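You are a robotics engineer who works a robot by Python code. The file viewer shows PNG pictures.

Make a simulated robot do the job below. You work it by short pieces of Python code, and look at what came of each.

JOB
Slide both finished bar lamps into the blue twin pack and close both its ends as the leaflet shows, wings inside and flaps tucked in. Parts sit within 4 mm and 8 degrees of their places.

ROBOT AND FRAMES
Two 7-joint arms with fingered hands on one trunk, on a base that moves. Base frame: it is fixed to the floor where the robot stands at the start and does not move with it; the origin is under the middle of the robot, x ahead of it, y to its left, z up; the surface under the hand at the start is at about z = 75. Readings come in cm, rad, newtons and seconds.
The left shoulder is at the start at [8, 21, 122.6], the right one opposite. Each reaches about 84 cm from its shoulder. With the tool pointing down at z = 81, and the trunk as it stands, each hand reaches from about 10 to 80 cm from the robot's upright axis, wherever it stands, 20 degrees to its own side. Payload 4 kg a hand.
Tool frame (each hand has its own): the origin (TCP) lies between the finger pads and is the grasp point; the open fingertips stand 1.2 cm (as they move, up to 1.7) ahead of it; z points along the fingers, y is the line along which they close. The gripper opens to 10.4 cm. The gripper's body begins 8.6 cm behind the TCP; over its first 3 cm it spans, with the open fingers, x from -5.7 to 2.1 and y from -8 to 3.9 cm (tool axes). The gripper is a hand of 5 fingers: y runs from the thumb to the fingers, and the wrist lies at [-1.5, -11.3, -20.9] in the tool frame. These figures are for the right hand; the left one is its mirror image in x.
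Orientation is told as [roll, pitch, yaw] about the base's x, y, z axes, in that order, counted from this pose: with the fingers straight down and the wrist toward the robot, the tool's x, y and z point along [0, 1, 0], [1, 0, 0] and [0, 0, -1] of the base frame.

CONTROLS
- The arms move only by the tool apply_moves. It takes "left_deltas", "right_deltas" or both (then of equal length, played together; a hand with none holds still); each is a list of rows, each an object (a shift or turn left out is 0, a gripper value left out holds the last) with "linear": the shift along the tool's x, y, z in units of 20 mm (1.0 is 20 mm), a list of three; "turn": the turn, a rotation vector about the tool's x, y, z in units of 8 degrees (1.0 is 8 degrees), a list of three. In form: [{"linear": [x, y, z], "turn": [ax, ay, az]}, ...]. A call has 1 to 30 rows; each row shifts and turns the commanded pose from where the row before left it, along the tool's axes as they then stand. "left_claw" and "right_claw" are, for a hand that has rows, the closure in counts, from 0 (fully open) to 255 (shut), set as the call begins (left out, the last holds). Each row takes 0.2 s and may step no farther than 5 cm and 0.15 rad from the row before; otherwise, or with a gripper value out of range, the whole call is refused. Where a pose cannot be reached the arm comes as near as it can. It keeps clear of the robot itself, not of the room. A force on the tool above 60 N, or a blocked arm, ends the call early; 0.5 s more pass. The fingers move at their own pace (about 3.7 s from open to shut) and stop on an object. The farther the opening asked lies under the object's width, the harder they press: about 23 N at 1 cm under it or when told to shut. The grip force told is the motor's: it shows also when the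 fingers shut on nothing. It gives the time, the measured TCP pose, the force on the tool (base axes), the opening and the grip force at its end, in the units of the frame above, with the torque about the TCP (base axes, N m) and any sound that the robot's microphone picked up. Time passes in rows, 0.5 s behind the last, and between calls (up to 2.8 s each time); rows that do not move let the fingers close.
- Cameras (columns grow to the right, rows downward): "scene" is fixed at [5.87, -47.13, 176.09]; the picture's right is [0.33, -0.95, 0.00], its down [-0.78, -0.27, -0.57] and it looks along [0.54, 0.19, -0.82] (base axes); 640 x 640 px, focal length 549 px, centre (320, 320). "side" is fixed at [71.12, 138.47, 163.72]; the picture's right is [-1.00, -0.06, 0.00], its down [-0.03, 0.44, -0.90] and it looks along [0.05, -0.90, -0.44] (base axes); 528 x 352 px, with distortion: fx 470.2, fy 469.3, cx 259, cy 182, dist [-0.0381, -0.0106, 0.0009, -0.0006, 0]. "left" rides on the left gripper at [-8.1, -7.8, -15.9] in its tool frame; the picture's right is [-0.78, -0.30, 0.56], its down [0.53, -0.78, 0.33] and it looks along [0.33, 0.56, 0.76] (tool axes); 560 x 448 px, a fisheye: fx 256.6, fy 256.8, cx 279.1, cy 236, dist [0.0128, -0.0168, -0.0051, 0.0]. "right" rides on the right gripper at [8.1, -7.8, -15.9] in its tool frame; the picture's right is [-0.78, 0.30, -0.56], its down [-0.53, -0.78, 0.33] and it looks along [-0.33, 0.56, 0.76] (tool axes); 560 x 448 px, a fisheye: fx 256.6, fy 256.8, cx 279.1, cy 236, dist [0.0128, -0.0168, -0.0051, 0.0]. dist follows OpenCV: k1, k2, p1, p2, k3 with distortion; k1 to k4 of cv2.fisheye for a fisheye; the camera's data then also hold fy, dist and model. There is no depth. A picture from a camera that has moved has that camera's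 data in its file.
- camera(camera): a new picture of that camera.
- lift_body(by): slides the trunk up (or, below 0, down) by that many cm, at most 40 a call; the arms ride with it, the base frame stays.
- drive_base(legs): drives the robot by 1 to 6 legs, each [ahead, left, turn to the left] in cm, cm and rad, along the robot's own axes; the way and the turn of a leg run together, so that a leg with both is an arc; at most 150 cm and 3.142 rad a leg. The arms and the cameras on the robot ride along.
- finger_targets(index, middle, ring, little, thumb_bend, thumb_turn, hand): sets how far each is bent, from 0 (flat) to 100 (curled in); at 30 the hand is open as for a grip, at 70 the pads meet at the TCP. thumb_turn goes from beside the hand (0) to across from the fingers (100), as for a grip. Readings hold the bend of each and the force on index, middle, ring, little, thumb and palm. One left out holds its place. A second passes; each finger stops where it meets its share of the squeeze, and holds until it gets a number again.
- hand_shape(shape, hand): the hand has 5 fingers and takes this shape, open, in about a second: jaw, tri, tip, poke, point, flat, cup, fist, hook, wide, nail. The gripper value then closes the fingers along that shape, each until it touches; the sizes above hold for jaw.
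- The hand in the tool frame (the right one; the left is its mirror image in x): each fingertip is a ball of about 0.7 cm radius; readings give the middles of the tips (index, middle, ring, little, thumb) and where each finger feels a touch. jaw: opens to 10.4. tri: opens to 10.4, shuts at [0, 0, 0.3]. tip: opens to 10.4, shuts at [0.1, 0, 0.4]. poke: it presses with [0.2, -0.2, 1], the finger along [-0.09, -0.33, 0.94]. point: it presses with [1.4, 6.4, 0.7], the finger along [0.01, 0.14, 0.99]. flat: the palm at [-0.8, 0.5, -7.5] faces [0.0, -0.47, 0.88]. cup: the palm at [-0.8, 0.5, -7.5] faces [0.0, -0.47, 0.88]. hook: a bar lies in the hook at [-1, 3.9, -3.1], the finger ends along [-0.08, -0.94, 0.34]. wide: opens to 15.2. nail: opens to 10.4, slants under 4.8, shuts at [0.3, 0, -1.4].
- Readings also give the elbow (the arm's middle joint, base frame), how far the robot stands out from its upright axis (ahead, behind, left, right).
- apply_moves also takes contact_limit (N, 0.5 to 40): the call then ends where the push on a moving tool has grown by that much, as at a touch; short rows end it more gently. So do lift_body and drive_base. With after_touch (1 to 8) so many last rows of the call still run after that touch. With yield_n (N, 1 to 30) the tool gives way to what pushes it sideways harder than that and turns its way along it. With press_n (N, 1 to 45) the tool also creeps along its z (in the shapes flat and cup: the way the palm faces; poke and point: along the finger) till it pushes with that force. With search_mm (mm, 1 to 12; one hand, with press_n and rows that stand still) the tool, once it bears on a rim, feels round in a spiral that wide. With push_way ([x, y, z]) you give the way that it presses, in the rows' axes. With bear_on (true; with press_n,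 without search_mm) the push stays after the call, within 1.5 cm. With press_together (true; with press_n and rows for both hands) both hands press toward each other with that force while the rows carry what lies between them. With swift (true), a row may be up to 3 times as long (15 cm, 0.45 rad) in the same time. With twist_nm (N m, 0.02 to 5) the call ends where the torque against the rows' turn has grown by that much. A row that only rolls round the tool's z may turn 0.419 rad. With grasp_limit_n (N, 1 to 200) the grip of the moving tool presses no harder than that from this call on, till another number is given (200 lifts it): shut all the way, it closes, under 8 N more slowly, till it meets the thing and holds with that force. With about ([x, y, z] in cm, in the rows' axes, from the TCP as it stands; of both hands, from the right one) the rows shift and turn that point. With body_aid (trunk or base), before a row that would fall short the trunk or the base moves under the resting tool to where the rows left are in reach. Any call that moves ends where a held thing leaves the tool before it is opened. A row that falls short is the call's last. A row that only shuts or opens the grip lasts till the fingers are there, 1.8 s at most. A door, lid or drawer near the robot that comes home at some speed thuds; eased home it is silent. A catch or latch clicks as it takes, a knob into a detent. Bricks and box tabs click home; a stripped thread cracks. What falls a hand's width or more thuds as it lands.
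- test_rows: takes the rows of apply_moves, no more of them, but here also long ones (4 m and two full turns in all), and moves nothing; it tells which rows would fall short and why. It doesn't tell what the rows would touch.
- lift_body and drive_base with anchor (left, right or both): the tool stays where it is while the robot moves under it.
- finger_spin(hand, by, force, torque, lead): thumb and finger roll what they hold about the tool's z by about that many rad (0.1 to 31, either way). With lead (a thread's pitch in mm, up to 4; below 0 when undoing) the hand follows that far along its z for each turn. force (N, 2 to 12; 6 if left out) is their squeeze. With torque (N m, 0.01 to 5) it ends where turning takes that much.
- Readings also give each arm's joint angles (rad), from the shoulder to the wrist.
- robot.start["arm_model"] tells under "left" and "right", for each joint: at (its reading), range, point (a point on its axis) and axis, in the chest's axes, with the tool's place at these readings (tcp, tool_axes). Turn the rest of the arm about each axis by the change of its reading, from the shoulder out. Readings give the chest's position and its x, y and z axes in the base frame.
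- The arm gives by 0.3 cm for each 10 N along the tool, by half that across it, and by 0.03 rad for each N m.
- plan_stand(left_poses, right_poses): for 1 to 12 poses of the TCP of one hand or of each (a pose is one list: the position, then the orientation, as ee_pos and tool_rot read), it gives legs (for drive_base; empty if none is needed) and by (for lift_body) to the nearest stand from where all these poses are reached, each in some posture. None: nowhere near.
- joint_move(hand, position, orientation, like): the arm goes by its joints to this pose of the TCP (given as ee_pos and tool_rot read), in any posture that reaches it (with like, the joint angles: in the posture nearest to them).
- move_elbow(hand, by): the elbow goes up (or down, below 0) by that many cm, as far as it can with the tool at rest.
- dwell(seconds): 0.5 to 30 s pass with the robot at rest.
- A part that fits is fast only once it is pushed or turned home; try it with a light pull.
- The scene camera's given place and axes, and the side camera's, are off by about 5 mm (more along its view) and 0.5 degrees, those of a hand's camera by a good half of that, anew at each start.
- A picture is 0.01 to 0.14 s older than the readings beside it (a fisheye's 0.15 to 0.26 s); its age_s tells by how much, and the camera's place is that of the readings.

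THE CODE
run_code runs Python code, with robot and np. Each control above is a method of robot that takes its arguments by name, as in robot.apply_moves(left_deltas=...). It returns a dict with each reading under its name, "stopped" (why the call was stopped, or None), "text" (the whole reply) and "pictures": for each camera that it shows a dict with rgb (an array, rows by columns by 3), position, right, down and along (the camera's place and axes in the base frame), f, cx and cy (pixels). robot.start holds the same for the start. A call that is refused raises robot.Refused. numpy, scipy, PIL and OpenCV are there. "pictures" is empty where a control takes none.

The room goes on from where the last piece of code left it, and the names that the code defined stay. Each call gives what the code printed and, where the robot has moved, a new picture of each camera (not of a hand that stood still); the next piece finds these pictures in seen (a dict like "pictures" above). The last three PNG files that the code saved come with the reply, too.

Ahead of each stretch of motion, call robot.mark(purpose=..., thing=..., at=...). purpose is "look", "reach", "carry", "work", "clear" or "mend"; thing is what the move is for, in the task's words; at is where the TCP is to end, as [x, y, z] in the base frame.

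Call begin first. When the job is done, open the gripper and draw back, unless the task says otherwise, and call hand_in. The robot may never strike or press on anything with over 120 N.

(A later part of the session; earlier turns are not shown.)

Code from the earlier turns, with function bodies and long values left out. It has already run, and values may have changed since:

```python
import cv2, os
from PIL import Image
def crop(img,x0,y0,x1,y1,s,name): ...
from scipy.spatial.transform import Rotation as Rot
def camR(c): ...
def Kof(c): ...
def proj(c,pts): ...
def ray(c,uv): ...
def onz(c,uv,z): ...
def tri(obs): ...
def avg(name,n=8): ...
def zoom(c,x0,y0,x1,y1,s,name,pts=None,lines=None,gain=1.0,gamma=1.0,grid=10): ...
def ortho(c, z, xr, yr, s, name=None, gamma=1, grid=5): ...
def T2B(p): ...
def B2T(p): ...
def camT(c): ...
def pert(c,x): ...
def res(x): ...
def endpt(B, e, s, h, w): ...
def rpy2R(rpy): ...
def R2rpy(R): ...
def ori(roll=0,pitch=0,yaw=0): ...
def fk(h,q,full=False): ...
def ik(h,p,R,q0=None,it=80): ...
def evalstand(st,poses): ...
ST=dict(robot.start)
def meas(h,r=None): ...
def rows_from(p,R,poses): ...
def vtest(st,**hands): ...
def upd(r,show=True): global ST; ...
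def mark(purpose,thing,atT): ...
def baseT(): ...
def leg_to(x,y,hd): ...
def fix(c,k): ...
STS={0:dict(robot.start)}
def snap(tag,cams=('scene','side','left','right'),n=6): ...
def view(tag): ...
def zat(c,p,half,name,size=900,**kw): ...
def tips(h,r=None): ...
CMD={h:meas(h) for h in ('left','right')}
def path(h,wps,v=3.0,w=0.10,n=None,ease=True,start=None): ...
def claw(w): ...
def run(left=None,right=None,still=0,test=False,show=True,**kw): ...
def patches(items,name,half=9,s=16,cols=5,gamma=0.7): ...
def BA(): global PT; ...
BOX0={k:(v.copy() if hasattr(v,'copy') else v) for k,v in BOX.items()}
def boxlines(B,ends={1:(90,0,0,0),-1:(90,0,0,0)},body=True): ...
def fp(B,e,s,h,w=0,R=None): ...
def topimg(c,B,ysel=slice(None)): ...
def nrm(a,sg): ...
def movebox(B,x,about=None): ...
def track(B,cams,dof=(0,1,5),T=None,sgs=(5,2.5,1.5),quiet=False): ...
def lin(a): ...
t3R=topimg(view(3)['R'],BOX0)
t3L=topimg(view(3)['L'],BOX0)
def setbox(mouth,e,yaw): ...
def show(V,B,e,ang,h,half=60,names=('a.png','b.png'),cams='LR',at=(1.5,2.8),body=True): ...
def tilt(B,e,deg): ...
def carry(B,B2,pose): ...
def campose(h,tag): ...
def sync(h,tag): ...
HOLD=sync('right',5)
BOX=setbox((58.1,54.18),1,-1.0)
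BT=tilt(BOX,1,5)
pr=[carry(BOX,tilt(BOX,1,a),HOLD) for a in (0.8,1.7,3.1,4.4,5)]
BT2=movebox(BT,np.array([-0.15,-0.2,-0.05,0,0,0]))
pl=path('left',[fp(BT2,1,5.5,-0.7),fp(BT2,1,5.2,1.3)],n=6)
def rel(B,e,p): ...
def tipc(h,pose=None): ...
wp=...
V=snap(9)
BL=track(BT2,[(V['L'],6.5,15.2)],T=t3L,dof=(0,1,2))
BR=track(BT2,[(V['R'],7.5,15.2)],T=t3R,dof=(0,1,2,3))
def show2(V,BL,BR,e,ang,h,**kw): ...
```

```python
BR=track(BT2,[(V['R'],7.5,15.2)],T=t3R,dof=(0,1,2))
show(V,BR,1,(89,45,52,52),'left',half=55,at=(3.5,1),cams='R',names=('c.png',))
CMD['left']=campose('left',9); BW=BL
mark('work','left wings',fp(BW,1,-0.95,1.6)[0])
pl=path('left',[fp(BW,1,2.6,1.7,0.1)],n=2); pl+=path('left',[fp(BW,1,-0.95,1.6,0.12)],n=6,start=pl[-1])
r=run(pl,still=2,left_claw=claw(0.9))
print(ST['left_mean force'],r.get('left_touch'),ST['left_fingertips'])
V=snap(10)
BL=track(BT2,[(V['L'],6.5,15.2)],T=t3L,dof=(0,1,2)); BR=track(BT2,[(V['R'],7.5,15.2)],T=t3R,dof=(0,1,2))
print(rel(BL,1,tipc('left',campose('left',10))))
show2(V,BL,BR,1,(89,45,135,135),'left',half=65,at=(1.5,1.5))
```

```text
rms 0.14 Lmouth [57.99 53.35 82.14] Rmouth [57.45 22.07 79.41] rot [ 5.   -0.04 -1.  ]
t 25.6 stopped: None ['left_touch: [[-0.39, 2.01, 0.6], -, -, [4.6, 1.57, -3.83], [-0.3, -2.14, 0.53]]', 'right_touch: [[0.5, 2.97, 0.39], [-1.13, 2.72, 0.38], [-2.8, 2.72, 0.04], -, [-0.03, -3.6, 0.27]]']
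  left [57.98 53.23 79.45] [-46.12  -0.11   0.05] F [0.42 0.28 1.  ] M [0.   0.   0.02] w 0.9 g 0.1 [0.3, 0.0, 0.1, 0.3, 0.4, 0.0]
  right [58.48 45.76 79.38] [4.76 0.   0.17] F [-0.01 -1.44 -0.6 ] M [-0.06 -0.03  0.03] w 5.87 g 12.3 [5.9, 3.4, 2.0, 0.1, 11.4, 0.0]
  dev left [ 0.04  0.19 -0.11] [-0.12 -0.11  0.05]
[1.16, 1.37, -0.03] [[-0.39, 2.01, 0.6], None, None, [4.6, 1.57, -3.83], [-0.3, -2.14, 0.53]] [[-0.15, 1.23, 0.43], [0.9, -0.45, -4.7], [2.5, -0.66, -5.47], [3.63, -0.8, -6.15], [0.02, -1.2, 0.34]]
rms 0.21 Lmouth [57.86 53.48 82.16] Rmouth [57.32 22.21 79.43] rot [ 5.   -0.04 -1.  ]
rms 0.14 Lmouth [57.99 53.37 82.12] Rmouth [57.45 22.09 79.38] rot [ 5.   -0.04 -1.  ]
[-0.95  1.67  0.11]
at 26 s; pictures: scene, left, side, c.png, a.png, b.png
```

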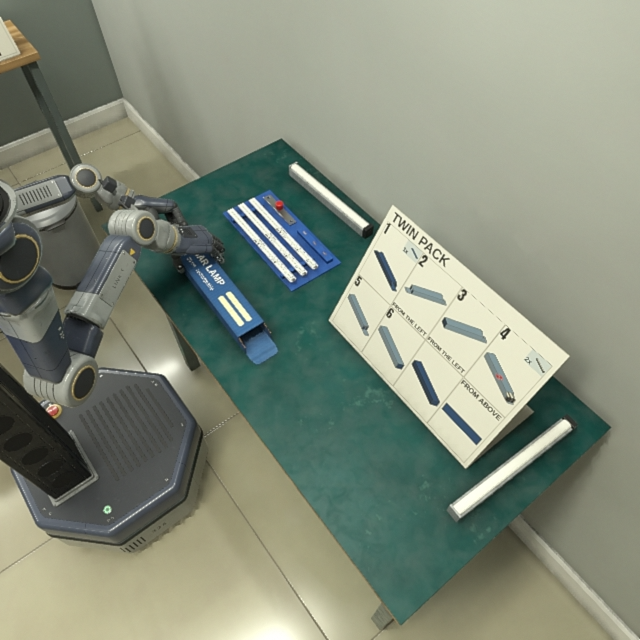

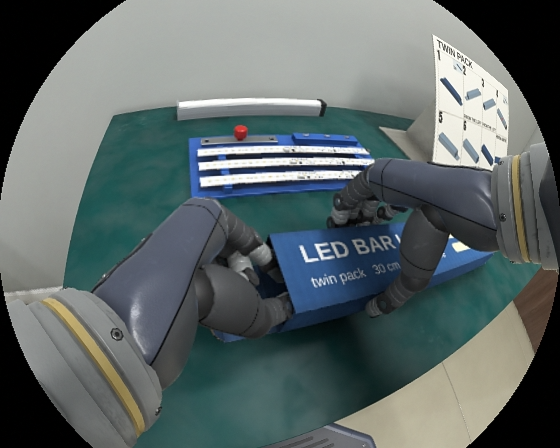

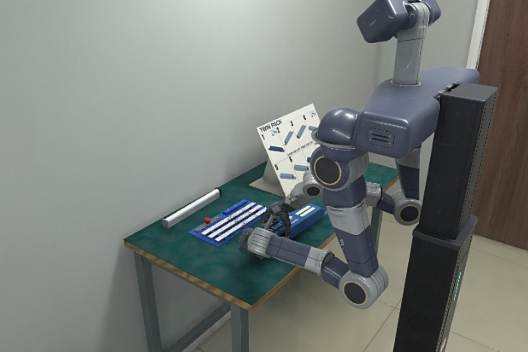

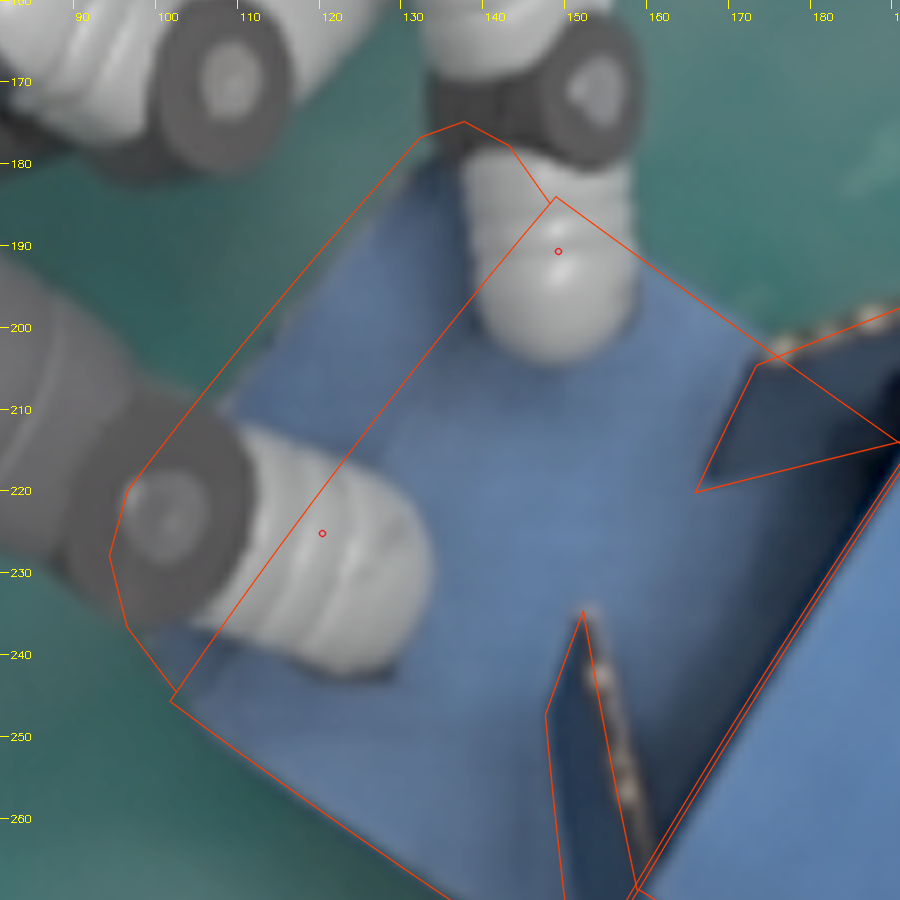

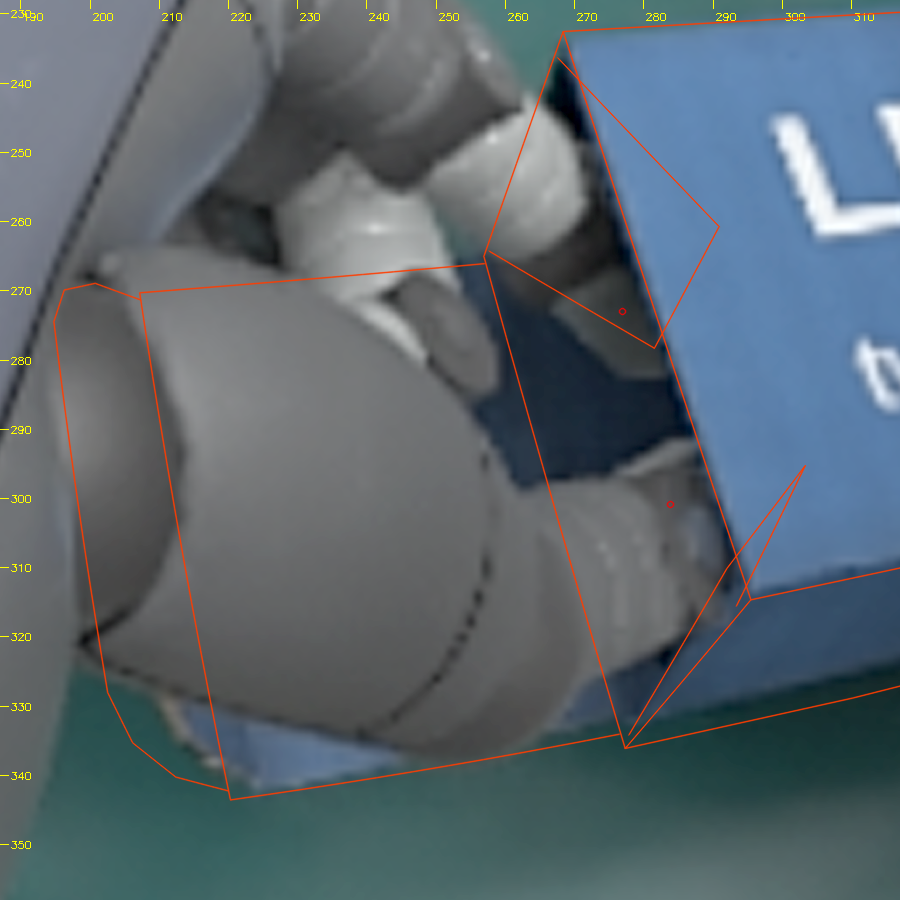

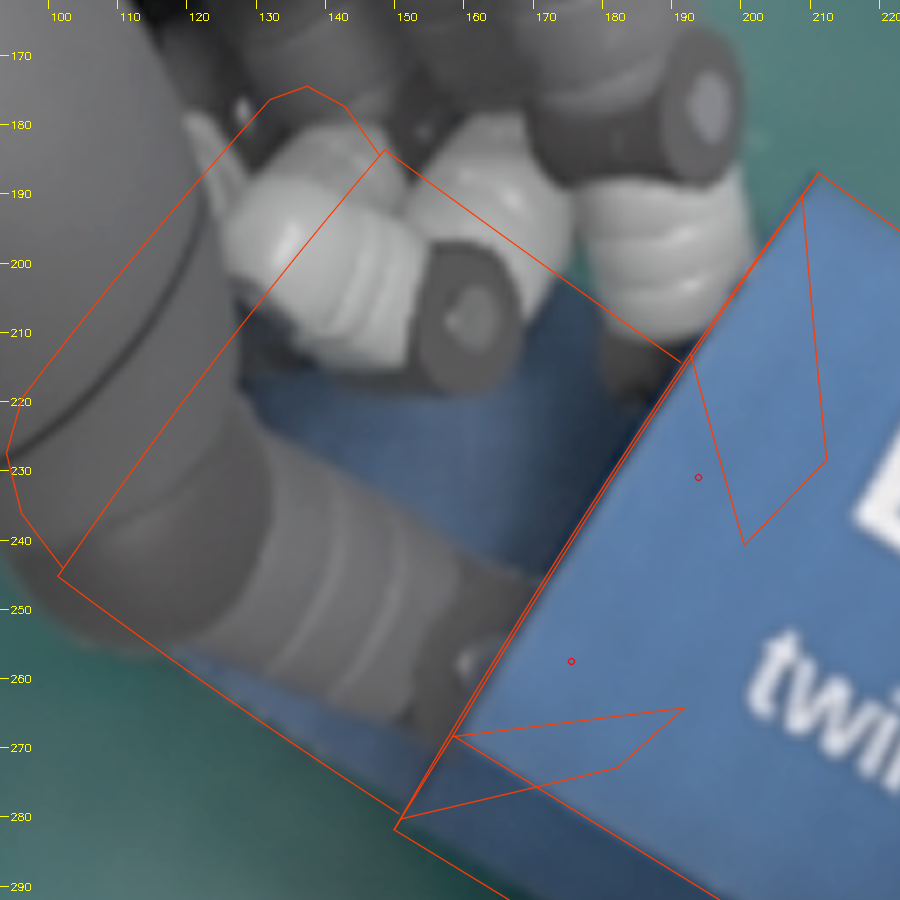

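```python
CMD['left']=campose('left',10); CMD['right']=campose('right',10)
BOX=setbox((57.92,54.0),1,-1.0)
mark('reach','tab of the left flap',fp(BOX,1,6.6,1.75)[0])
angs=[5,5,5,4.6,3.6,2.4,1.2,0.4,0]
sh=[(-0.3,1.8),(1.2,2.2),(3.0,2.6),(4.7,2.9),(5.9,2.85),(6.6,2.5),(6.85,2.15),(6.8,1.9),(6.7,1.75)]
pl=[fp(tilt(BOX,1,a),1,*q) for a,q in zip(angs,sh)]
pr=[carry(BOX,tilt(BOX,1,a),HOLD) for a in angs]
off=CMD['right'][0]-pr[0][0]; print(off)
pr=[(p+off*np.array([1,1,a/5]),R) for (p,R),a in zip(pr,angs)]
r=run(pl,pr,still=2,left_claw=claw(1.6))
V=snap(11)
def tr2(V,B):
    return track(B,[(V['L'],6.5,15.2)],T=t3L,dof=(0,1,2)),track(B,[(V['R'],7.5,15.2)],T=t3R,dof=(0,1,2))
BL,BR=tr2(V,BOX)
print(rel(BL,1,tipc('left',campose('left',11))))
show2(V,BL,BR,1,(90,53,85,85),'left',half=65,at=(2.5,1.5))
```

```text
[-0.07 -0.28 -0.16]
t 28.8 stopped: None ['right_touch: [[0.64, 2.98, 0.28], [-1.14, 2.89, 0.43], [-2.76, 2.82, 0.01], -, [-0.08, -3.58, 0.36]]']
  left [58.2  61.1  77.13] [-45.78   0.4   -0.35] F [ 0.47 -0.53  0.2 ] M [ 0.01 -0.01  0.01] w 1.84 g 0.2 [0.0, 0.0, 0.1, 0.0, 0.0, 0.0]
  right [58.38 46.24 77.59] [0.06 0.17 0.11] F [ 0.44 -0.67  0.3 ] M [ 0.04  0.01 -0.01] w 5.82 g 12.2 [6.3, 3.1, 2.0, 0.0, 11.5, 0.1]
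  dev left [0.16 0.17 0.09] [ 0.22  0.4  -0.35]
  dev right [0.   0.32 0.12] [ 0.17 -0.02 -0.06]
rms 0.17 Lmouth [57.75 54.15 79.55] Rmouth [57.2  22.75 79.55] rot [ 0.  0. -1.]
rms 0.14 Lmouth [57.97 53.9  79.6 ] Rmouth [57.42 22.51 79.6 ] rot [ 0.  0. -1.]
[6.61 1.62 0.28]
at 29 s; pictures: scene, right, left, side, a.png, b.png
```

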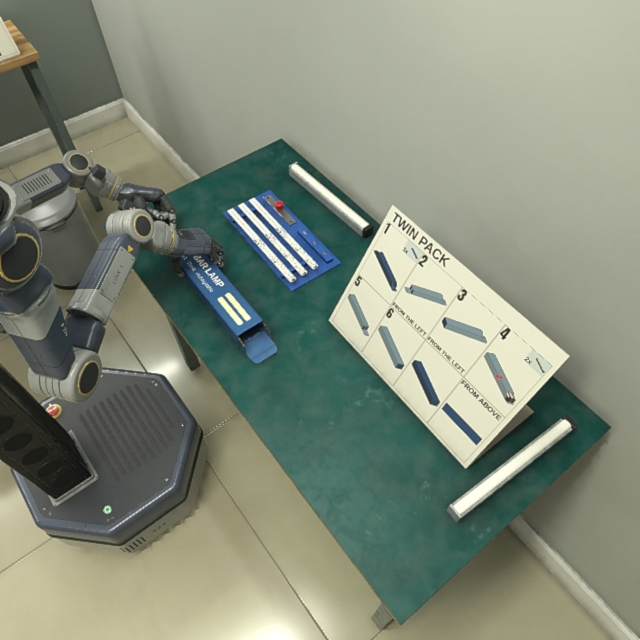

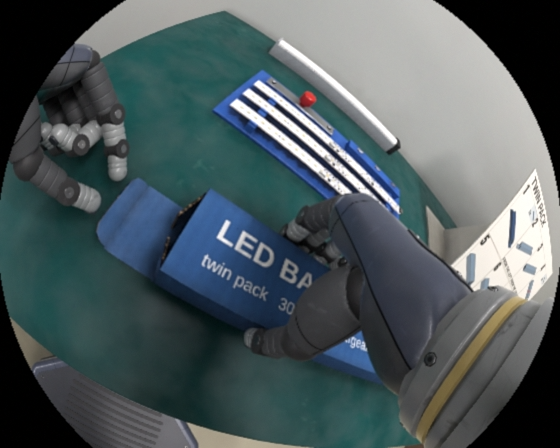

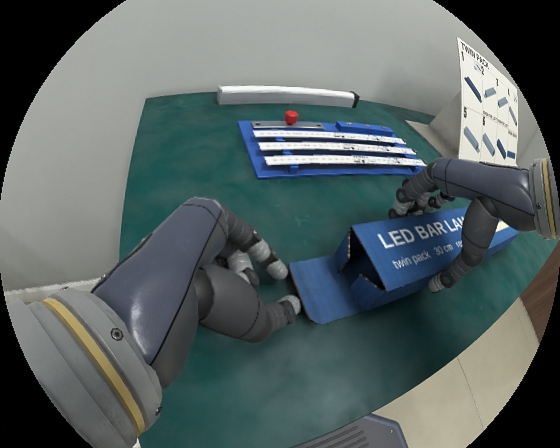

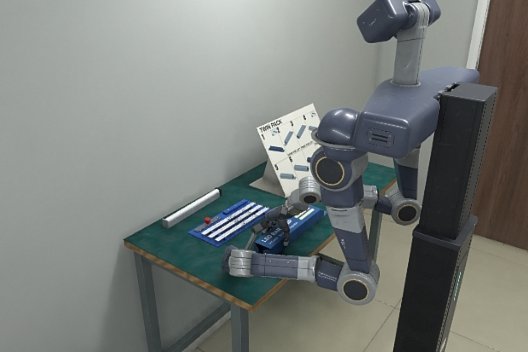

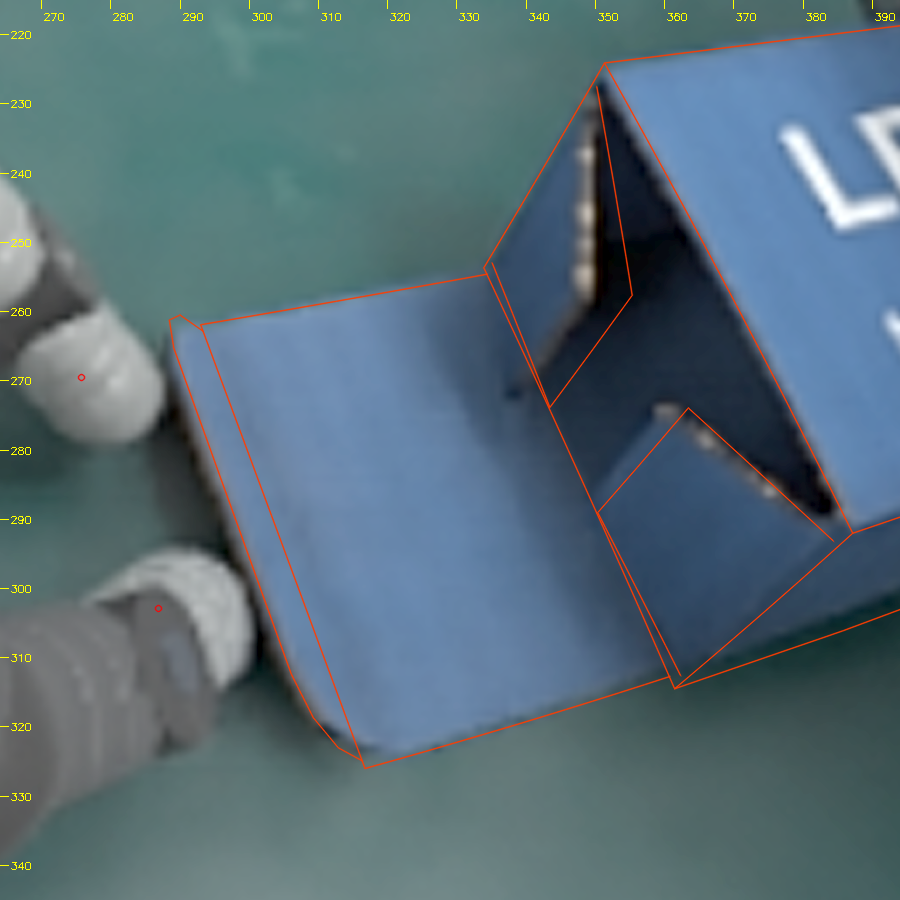

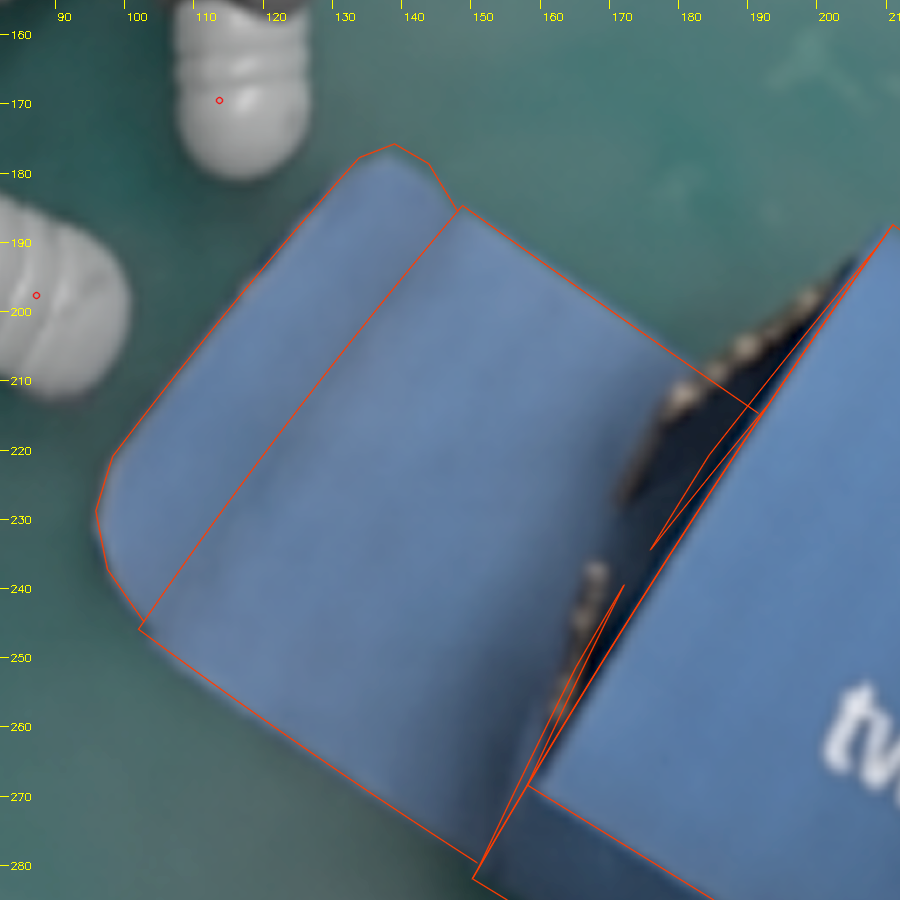

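```python
LA,LT,RB=4.3,1.62,0.72
def ballpos(g,ph,An=105):
    g_,A=np.radians(g),np.radians(g+ph); c=np.array([0.04,0.08])+LA*np.array([np.cos(g_),np.sin(g_)]); u=np.array([np.cos(A),np.sin(A)]); An=np.radians(An)
    if A<=An: return c+(LT-0.04)*u+(RB+0.05)*np.array([np.sin(An),-np.cos(An)])
    return c+(LT-0.04-RB*(A-An))*u+(RB+0.07)*np.array([np.sin(A),-np.cos(A)])
IDX=np.array([-0.02,1.63,0.42]); THB=np.array([0.04,-1.68,0.27])
def Rtw(e,tau,roll=46): return ori(-roll*e)@Rot.from_euler('z',np.radians(tau)*e).as_matrix()
def ip(B,e,s,h,w,tau,roll=46):
    R=Rtw(e,tau,roll); return (endpt(B,e,s,h,w)-R@(IDX*[e,1,1]),R)
def both(B,e,pose): return rel(B,e,pose[0]+pose[1]@(IDX*[e,1,1])),rel(B,e,pose[0]+pose[1]@(THB*[e,1,1]))
CMD['left']=campose('left',11); BW=BL
print(both(BW,1,CMD['left']),ST['left_fingertips'])
print(proj(V['L'],np.array([CMD['left'][0]+CMD['left'][1]@IDX,CMD['left'][0]+CMD['left'][1]@THB])))
seq=[(0,53,10),(7,70,14),(16,85,19),(24,91,24),(32,92,29)]
wp=[ip(BW,1,*ballpos(g,p),1.45,t) for g,p,t in seq]
for q in wp: print(both(BW,1,q))
run(path('left',wp,n=9),still=2,test=True)
```

```text
(array([6.53, 1.6 , 1.91]), array([ 6.65,  1.68, -1.4 ])) [[0.03, 1.44, 0.4], [0.9, -0.45, -4.7], [2.5, -0.66, -5.47], [3.63, -0.8, -6.15], [0.01, -1.56, 0.28]]
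[[277.01 268.58]
 [288.16 305.59]]
(array([6.03, 1.54, 1.45]), array([ 6.53,  1.19, -1.81]))
(array([5.41, 2.34, 1.45]), array([ 6.06,  1.83, -1.76]))
(array([4.62, 3.02, 1.45]), array([ 5.46,  2.3 , -1.68]))
(array([4.07, 3.48, 1.45]), array([ 5.1 ,  2.58, -1.57]))
(array([3.59, 3.91, 1.45]), array([ 4.8 ,  2.82, -1.44]))
11 rows every row is in reach
at 29 s; pictures: scene, side
```

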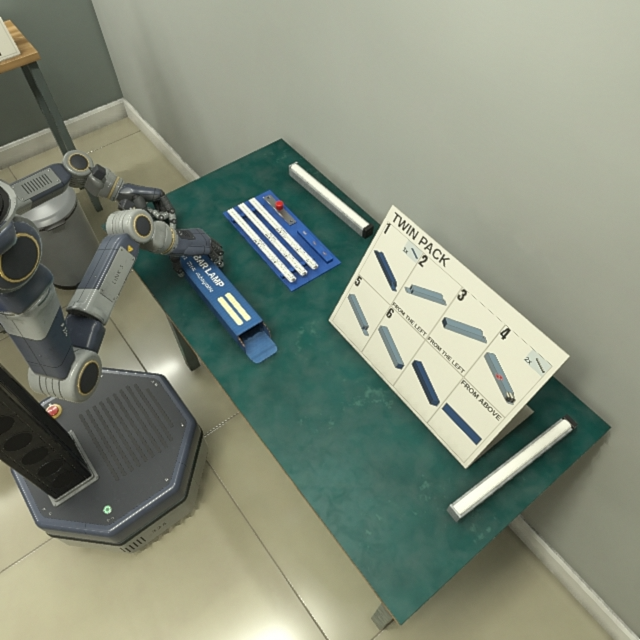

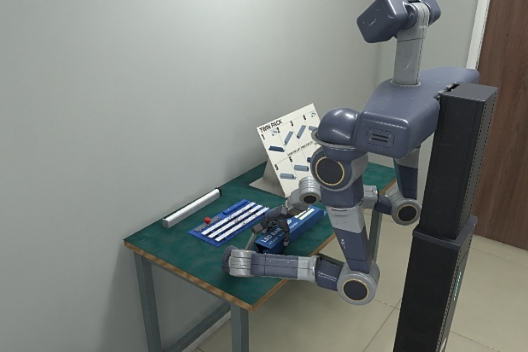

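```python
def inbox(c,B,Bref):
    Rm=Bref['R']@B['R'].T; d=dict(c); d['position']=Bref['c']+Rm@(c['position']-B['c'])
    for k in ('right','down','along'): d[k]=Rm@c[k]
    return d
for tag,B_,ob in [(11,BOX,[((279.3,270.8),(117.2,171.4)),((290.3,304.4),(89.7,201))]),(9,BT2,[((278.4,269.6),(148.7,194.5)),((290.7,306.4),(121.5,230))]),(3,BOX0,[((278.3,269),(107.3,156.3)),((290.8,307.9),(75,190))])]:
    V_=view(tag); bl,br=tr2(V_,B_); cp=campose('left',tag)
    for a,b in ob:
        p,e=tri([(V_['L'],a),(inbox(V_['R'],br,bl),b)]); print(tag,rel(bl,1,p),e,'tool',cp[1].T@(p-cp[0]))
```

```text
rms 0.17 Lmouth [57.75 54.15 79.55] Rmouth [57.2  22.75 79.55] rot [ 0.  0. -1.]
rms 0.14 Lmouth [57.97 53.9  79.6 ] Rmouth [57.42 22.51 79.6 ] rot [ 0.  0. -1.]
11 [6.53 1.94 1.48] [0.01, 0.01] tool [-0.26  1.2   0.18]
11 [ 6.59  2.04 -1.54] [0.06, 0.06] tool [-0.26 -1.82  0.07]
rms 0.19 Lmouth [57.83 53.52 82.24] Rmouth [57.29 22.24 79.5 ] rot [ 5.   -0.04 -1.  ]
rms 0.14 Lmouth [57.99 53.35 82.14] Rmouth [57.45 22.07 79.41] rot [ 5.   -0.04 -1.  ]
9 [3.44 2.11 1.36] [0.01, 0.01] tool [-0.27  1.29  0.1 ]
9 [ 3.45  2.15 -1.89] [0.04, 0.04] tool [-0.26 -1.96  0.02]
rms 0.00 Lmouth [58.39 54.18 79.5 ] Rmouth [58.49 22.78 79.5 ] rot [0.  0.  0.2]
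rms 0.00 Lmouth [58.39 54.18 79.5 ] Rmouth [58.49 22.78 79.5 ] rot [0.  0.  0.2]
3 [7.94 2.   1.76] [0.02, 0.02] tool [-0.08  1.56  0.49]
3 [ 8.06  2.03 -1.77] [0.06, 0.06] tool [-0.03 -1.97  0.39]
at 29 s; pictures: none, as the robot has not moved
```

```python
IDX=np.array([-0.15,1.35,0.32]); THB=np.array([-0.12,-1.75,0.2])
seq=[(0,53,9),(7,70,14),(16,85,19),(24,91,24),(32,92,29)]
wp=[ip(BW,1,*ballpos(g,p),1.3,t) for g,p,t in seq]
mark('work','left flap',wp[-1][0])
r=run(path('left',wp,n=9),still=2)
print(ST['left_mean force'],r.get('left_touch'),ST['left_fingertips'])
V=snap(12); BL,BR=tr2(V,BOX)
print(both(BL,1,campose('left',12)))
show2(V,BL,BR,1,(58,92,77,77),'left',half=60,at=(2.2,2.5))
```

```text
t 31.1 stopped: None ['left_touch: [-, -, -, -, [-0.28, -1.94, 1.31]]', 'right_touch: [[0.63, 2.94, 0.48], [-1.11, 2.79, 0.38], [-2.77, 2.78, 0.06], -, [-0.01, -3.6, 0.33]]']
  left [58.13 58.67 78.72] [-42.   -20.63 -21.03] F [-0.8   0.67  0.3 ] M [0.04 0.04 0.  ] w 1.54 g 0.1 [0.0, 0.0, 0.1, 0.0, 0.9, 0.0]
  right [58.38 46.25 77.59] [0.06 0.17 0.23] F [ 0.27 -0.78  0.2 ] M [ 0.04 -0.04 -0.01] w 5.82 g 11.8 [6.4, 3.2, 1.8, 0.0, 11.3, 0.1]
  dev left [0.13 0.18 0.08] [ 0.07 -0.26  0.09]
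[0.78, 0.37, 0.24] [None, None, None, None, [-0.28, -1.94, 1.31]] [[-0.13, 1.37, 0.41], [0.9, -0.45, -4.7], [2.5, -0.66, -5.47], [3.63, -0.8, -6.15], [0.01, -1.56, 0.28]]
rms 0.16 Lmouth [57.81 54.14 79.39] Rmouth [57.26 22.75 79.39] rot [ 0.  0. -1.]
rms 0.07 Lmouth [58.04 53.89 79.58] Rmouth [57.49 22.49 79.58] rot [ 0.  0. -1.]
(array([3.68, 4.03, 1.31]), array([ 4.77,  3.01, -1.41]))
at 31 s; pictures: scene, left, side, a.png, b.png
```

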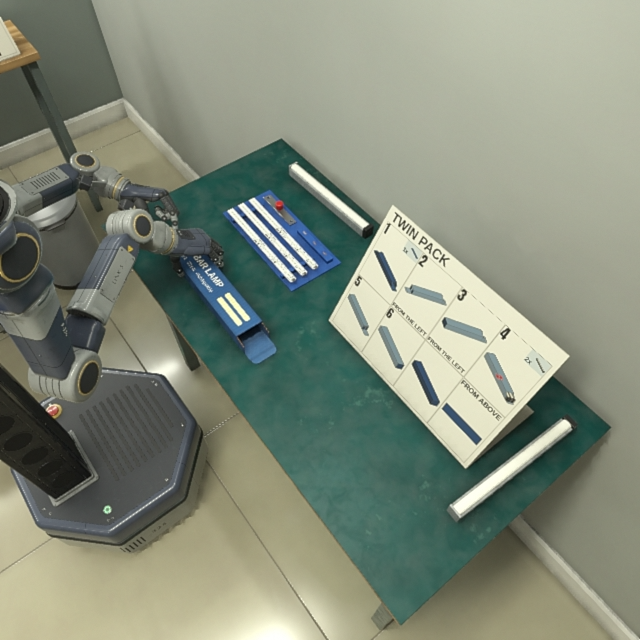

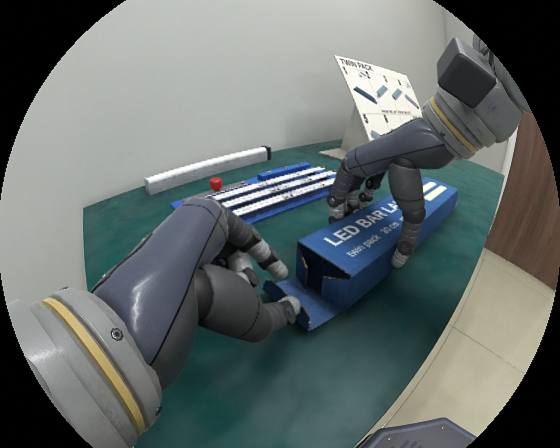

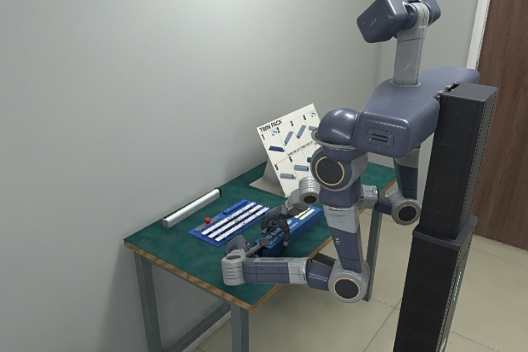

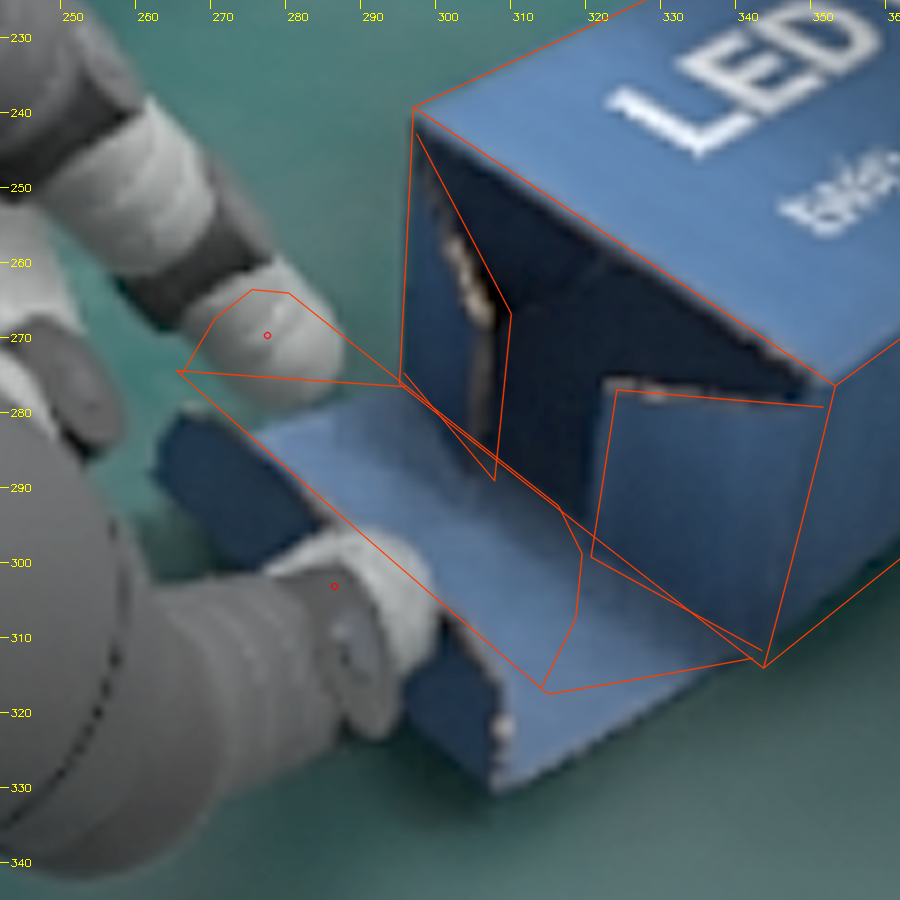

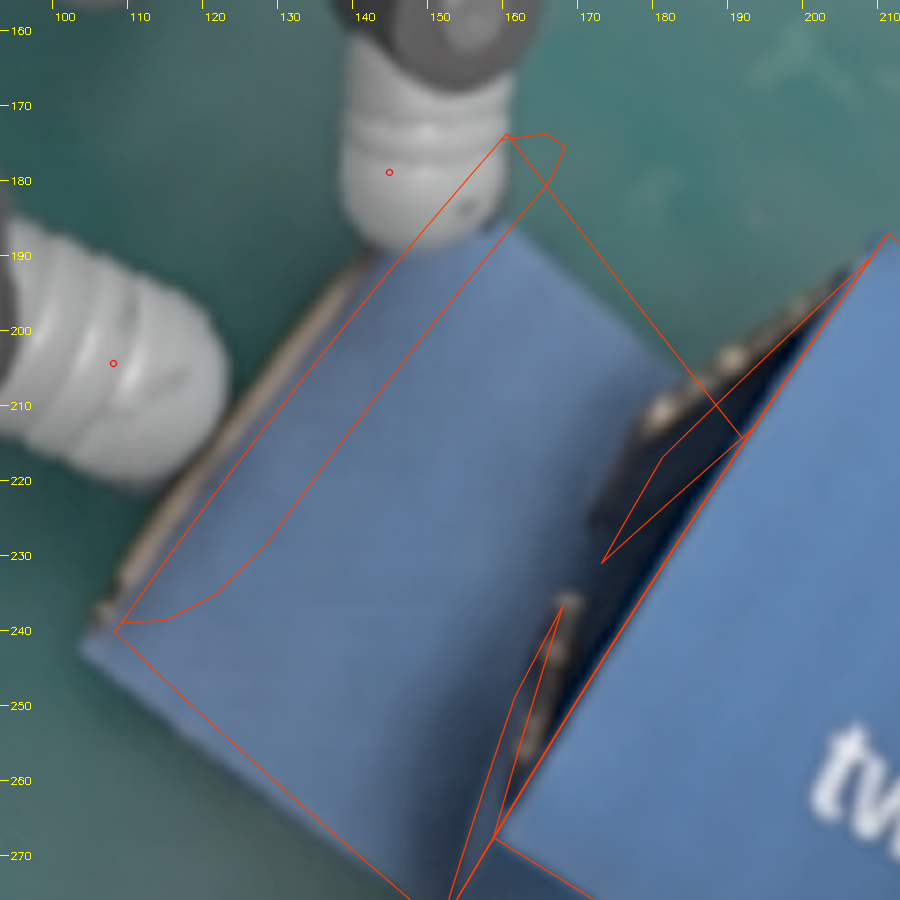

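```python
zat(V['L'],endpt(BL,1,1,1.2,-0.8),32,'c.png',gamma=0.6,gain=1.5)
show2(V,BL,BR,1,(77,78,77,70),'left',half=55,at=(2.2,2.0))
for nm,a,b in [('lidN',(309,331),(103,242.5)),('near top',(322.5,276.3),(169.3,235)),('far top',(307,268.5),(178.7,213))]:
    p,e=tri([(V['L'],a),(inbox(V['R'],BR,BL),b)]); print(nm,rel(BL,1,p),e)
for nm,a,b in [('idx',(279.3,270.8),(149.5,179)),('thb',(289.9,305.5),(112.2,209.3))]:
    p,e=tri([(V['L'],a),(inbox(V['R'],BR,BL),b)]); cp=campose('left',12); print(nm,rel(BL,1,p),e,cp[1].T@(p-cp[0]))
```

```text
lidN [ 4.23  1.15 -3.17] [0.01, 0.01]
near top [ 0.54  3.02 -0.67] [0.01, 0.01]
far top [0.82 2.99 0.98] [0.04, 0.04]
idx [3.68 4.06 1.24] [0.02, 0.02] [-0.2  1.3  0.3]
thb [ 4.67  2.87 -1.39] [0.06, 0.06] [-0.09 -1.76  0.37]
at 31 s; pictures: c.png, a.png, b.png
```

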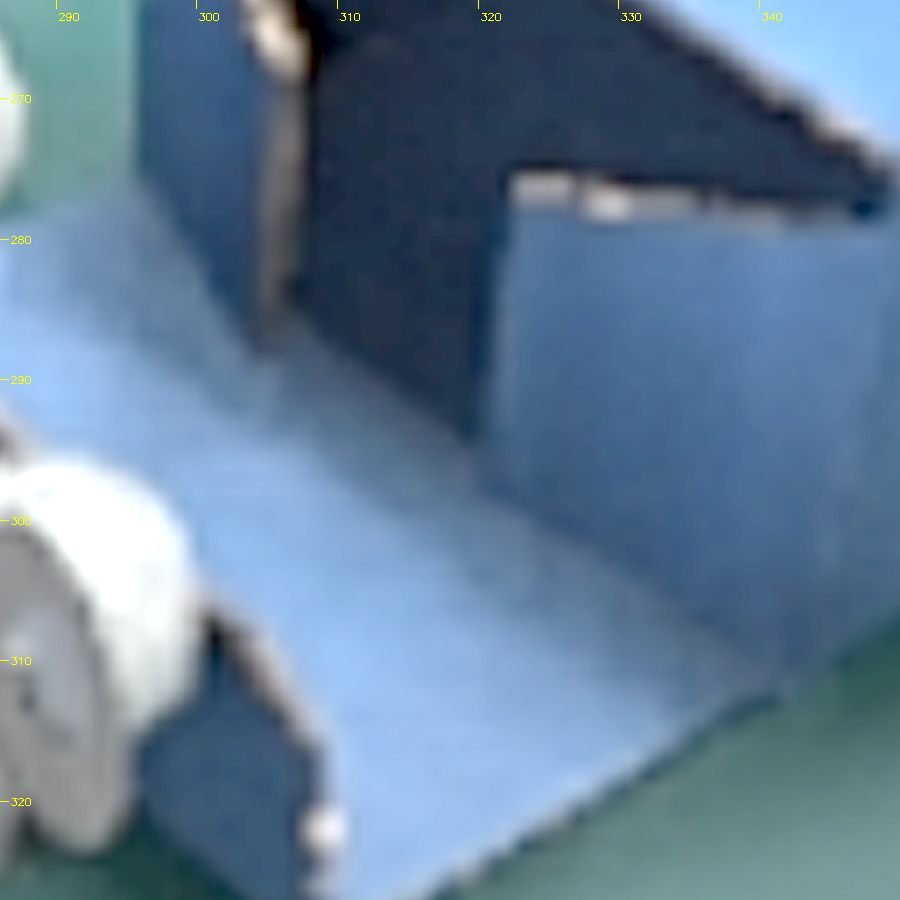

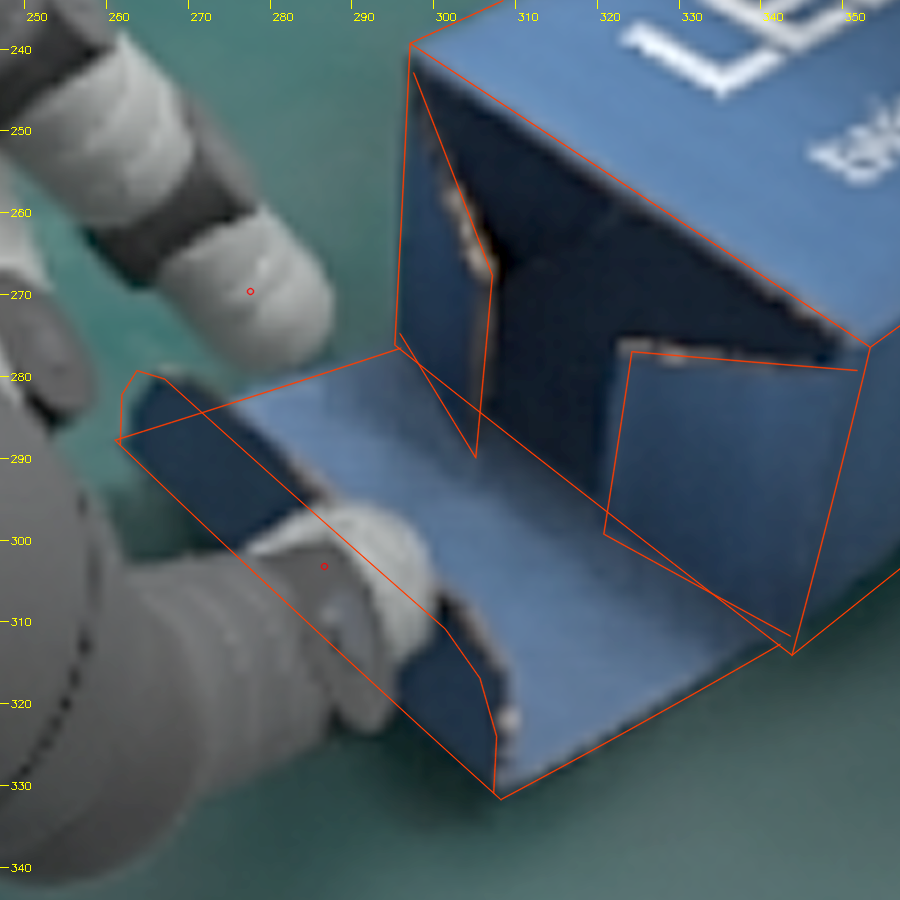

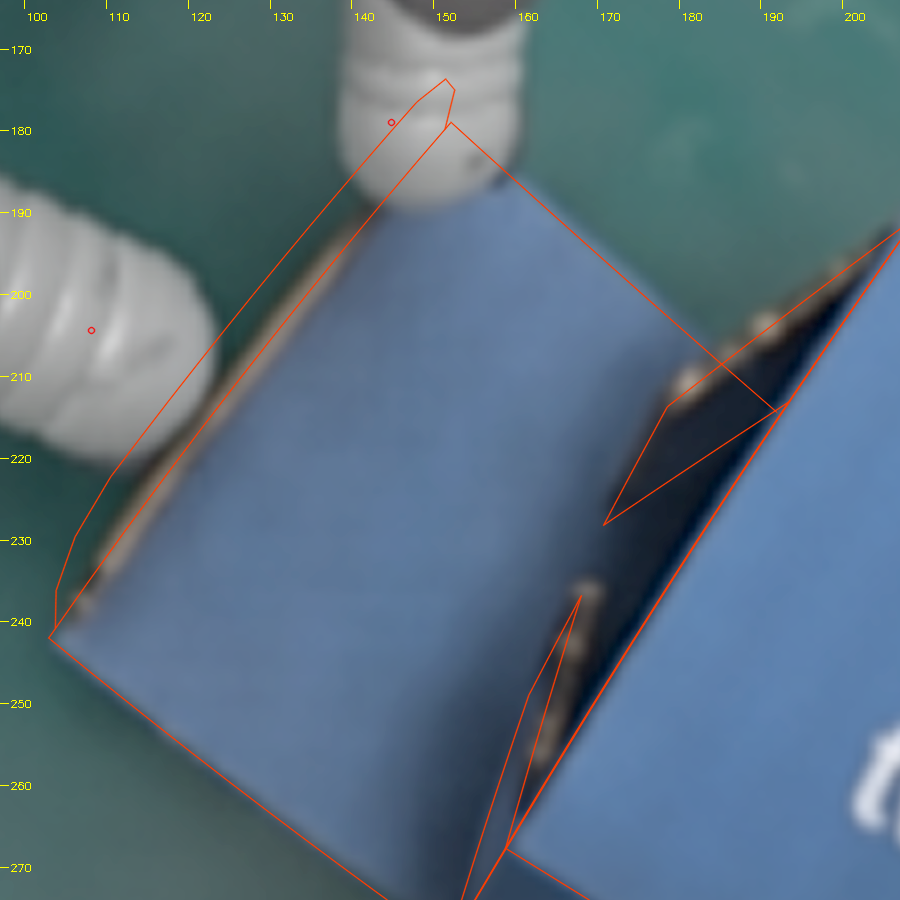

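```python
def toolortho(c,pose,x,s=55):
    ys=np.arange(-7,8,1/s); zs=np.arange(-9,2.5,1/s); Z,Y=np.meshgrid(zs,ys,indexing='ij')
    pts=np.stack([np.full_like(Y,x),Y,Z],-1)@pose[1].T+pose[0]
    uv=proj(c,pts).astype(np.float32); im=cv2.remap(c['rgb'],uv[...,0],uv[...,1],cv2.INTER_CUBIC)
    im=np.clip(255*(im/255.)**0.6,0,255).astype(np.uint8).copy()
    for y in range(-6,8):
        cv2.putText(im,str(y),(int((y+7)*s)-5,12),0,0.4,(255,255,0),1)
        for z in range(-8,3): cv2.drawMarker(im,(int((y+7)*s),int((z+9)*s)),(255,255,0),cv2.MARKER_CROSS,5,1)
    for z in range(-8,3): cv2.putText(im,str(z),(2,int((z+9)*s)+4),0,0.4,(255,255,0),1)
    return im
for tag,nm,x in ((11,'a.png',0),(4,'b.png',0),(4,'c.png',0.9)):
    V_=view(tag); bl,br=tr2(V_,BOX)
    Image.fromarray(toolortho(inbox(V_['R'],br,bl),campose('left',tag),x)).save(nm)
```

```text
rms 0.17 Lmouth [57.75 54.15 79.55] Rmouth [57.2  22.75 79.55] rot [ 0.  0. -1.]
rms 0.14 Lmouth [57.97 53.9  79.6 ] Rmouth [57.42 22.51 79.6 ] rot [ 0.  0. -1.]
rms 0.14 Lmouth [58.02 54.13 79.31] Rmouth [57.47 22.73 79.31] rot [ 0.  0. -1.]
rms 0.06 Lmouth [58.16 54.2  79.5 ] Rmouth [57.61 22.81 79.5 ] rot [ 0.  0. -1.]
rms 0.14 Lmouth [58.02 54.13 79.31] Rmouth [57.47 22.73 79.31] rot [ 0.  0. -1.]
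rms 0.06 Lmouth [58.16 54.2  79.5 ] Rmouth [57.61 22.81 79.5 ] rot [ 0.  0. -1.]
at 31 s; pictures: a.png, b.png, c.png
```

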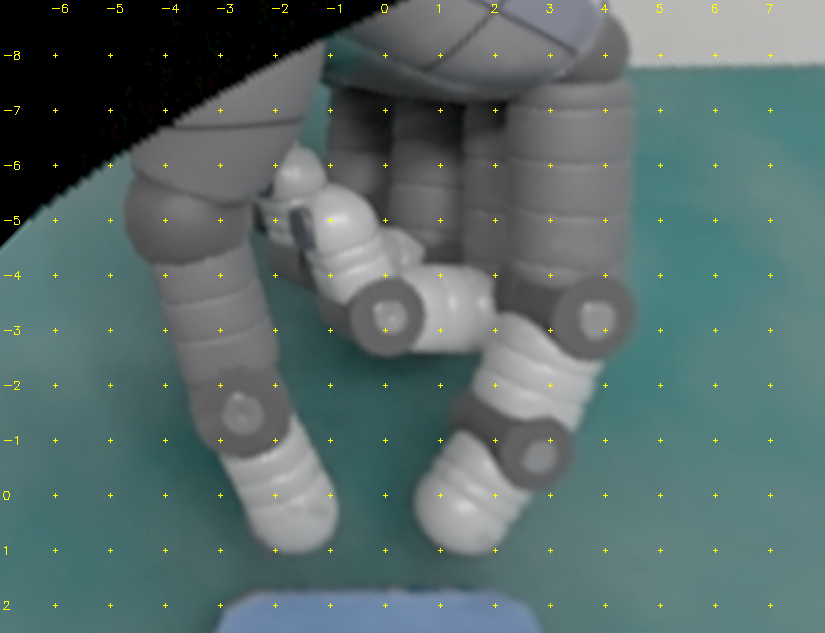

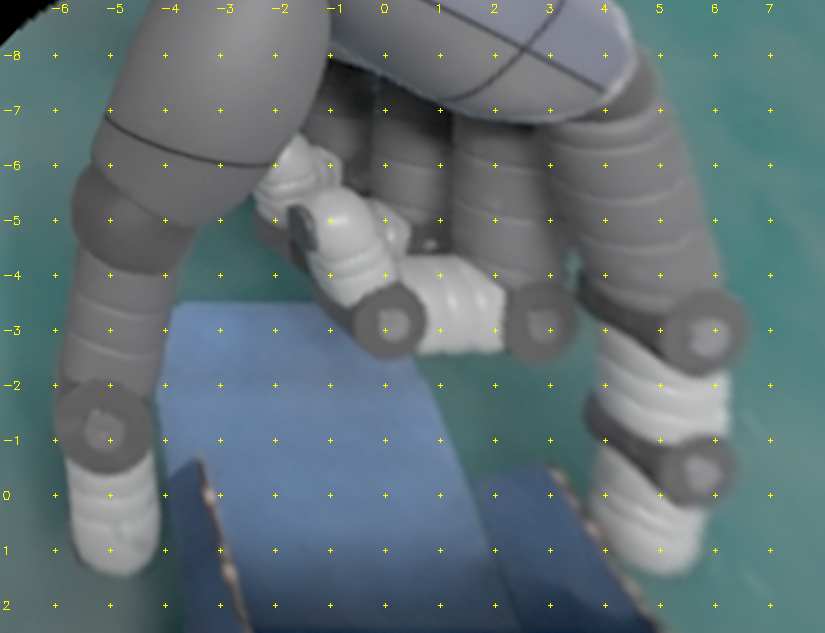

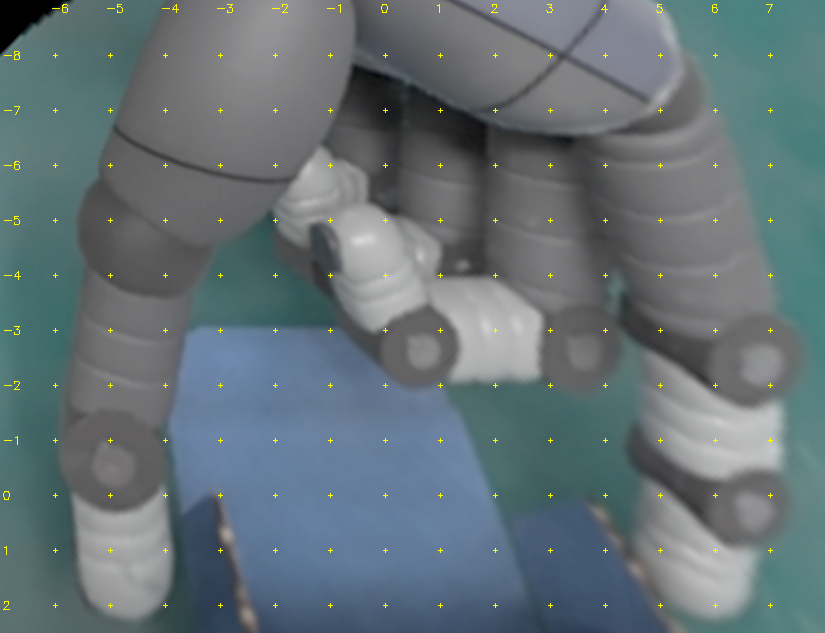

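```python
IDX=np.array([-0.17,1.33,0.32]); THB=np.array([-0.1,-1.75,0.3])
def tp(B,e,s,h,w,R): return (endpt(B,e,s,h,w)-R@(THB*[e,1,1]),R)
CMD['left']=campose('left',12); BW=BL; R_=Rtw(1,29)
wp=[tp(BW,1,s,h,-1.3,R_) for s,h in [(4.65,2.25),(4.4,1.95),(3.9,1.8),(3.5,1.4),(3.45,1.25)]]
mark('work','tab of the left flap',wp[-1][0])
r=run(path('left',wp,n=7),still=2,contact_limit=5)
print(ST['left_mean force'],r.get('left_touch'),ST['left_fingertips'])
V=snap(13); BL,BR=tr2(V,BOX)
print(both(BL,1,campose('left',13)))
show2(V,BL,BR,1,(90,170,77,70),'left',half=55,at=(2.2,1.5))
```

```text
t 33.4 stopped: None ['left_touch: [-, -, -, -, [0.43, -1.65, 1.09]]', 'right_touch: [[0.59, 2.86, 0.31], [-1.04, 2.81, 0.47], [-2.84, 2.78, 0.0], -, [-0.05, -3.58, 0.27]]']
  left [58.   57.46 76.98] [-42.06 -20.45 -20.92] F [-0.33  0.14  1.3 ] M [ 0.03  0.02 -0.03] w 1.62 g 0.0 [0.0, 0.0, 0.0, 0.0, 1.5, 0.1]
  right [58.37 46.24 77.59] [0.06 0.11 0.23] F [ 0.19 -0.83  0.  ] M [-0.01 -0.1   0.01] w 5.79 g 12.0 [6.4, 3.6, 1.3, 0.1, 11.2, 0.0]
  dev left [-0.15  0.15  0.06] [ 0.08 -0.08  0.18]
[0.22, 0.61, 1.37] [None, None, None, None, [0.43, -1.65, 1.09]] [[-0.13, 1.37, 0.41], [0.9, -0.45, -4.7], [2.5, -0.66, -5.47], [3.63, -0.8, -6.15], [0.02, -1.52, 0.29]]
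rms 0.17 Lmouth [57.77 54.28 79.6 ] Rmouth [57.22 22.88 79.6 ] rot [ 0.  0. -1.]
rms 0.09 Lmouth [57.99 53.89 79.59] Rmouth [57.44 22.49 79.59] rot [ 0.  0. -1.]
(array([2.42, 2.36, 1.34]), array([ 3.46,  1.25, -1.34]))
at 33 s; pictures: scene, left, side, a.png, b.png
```

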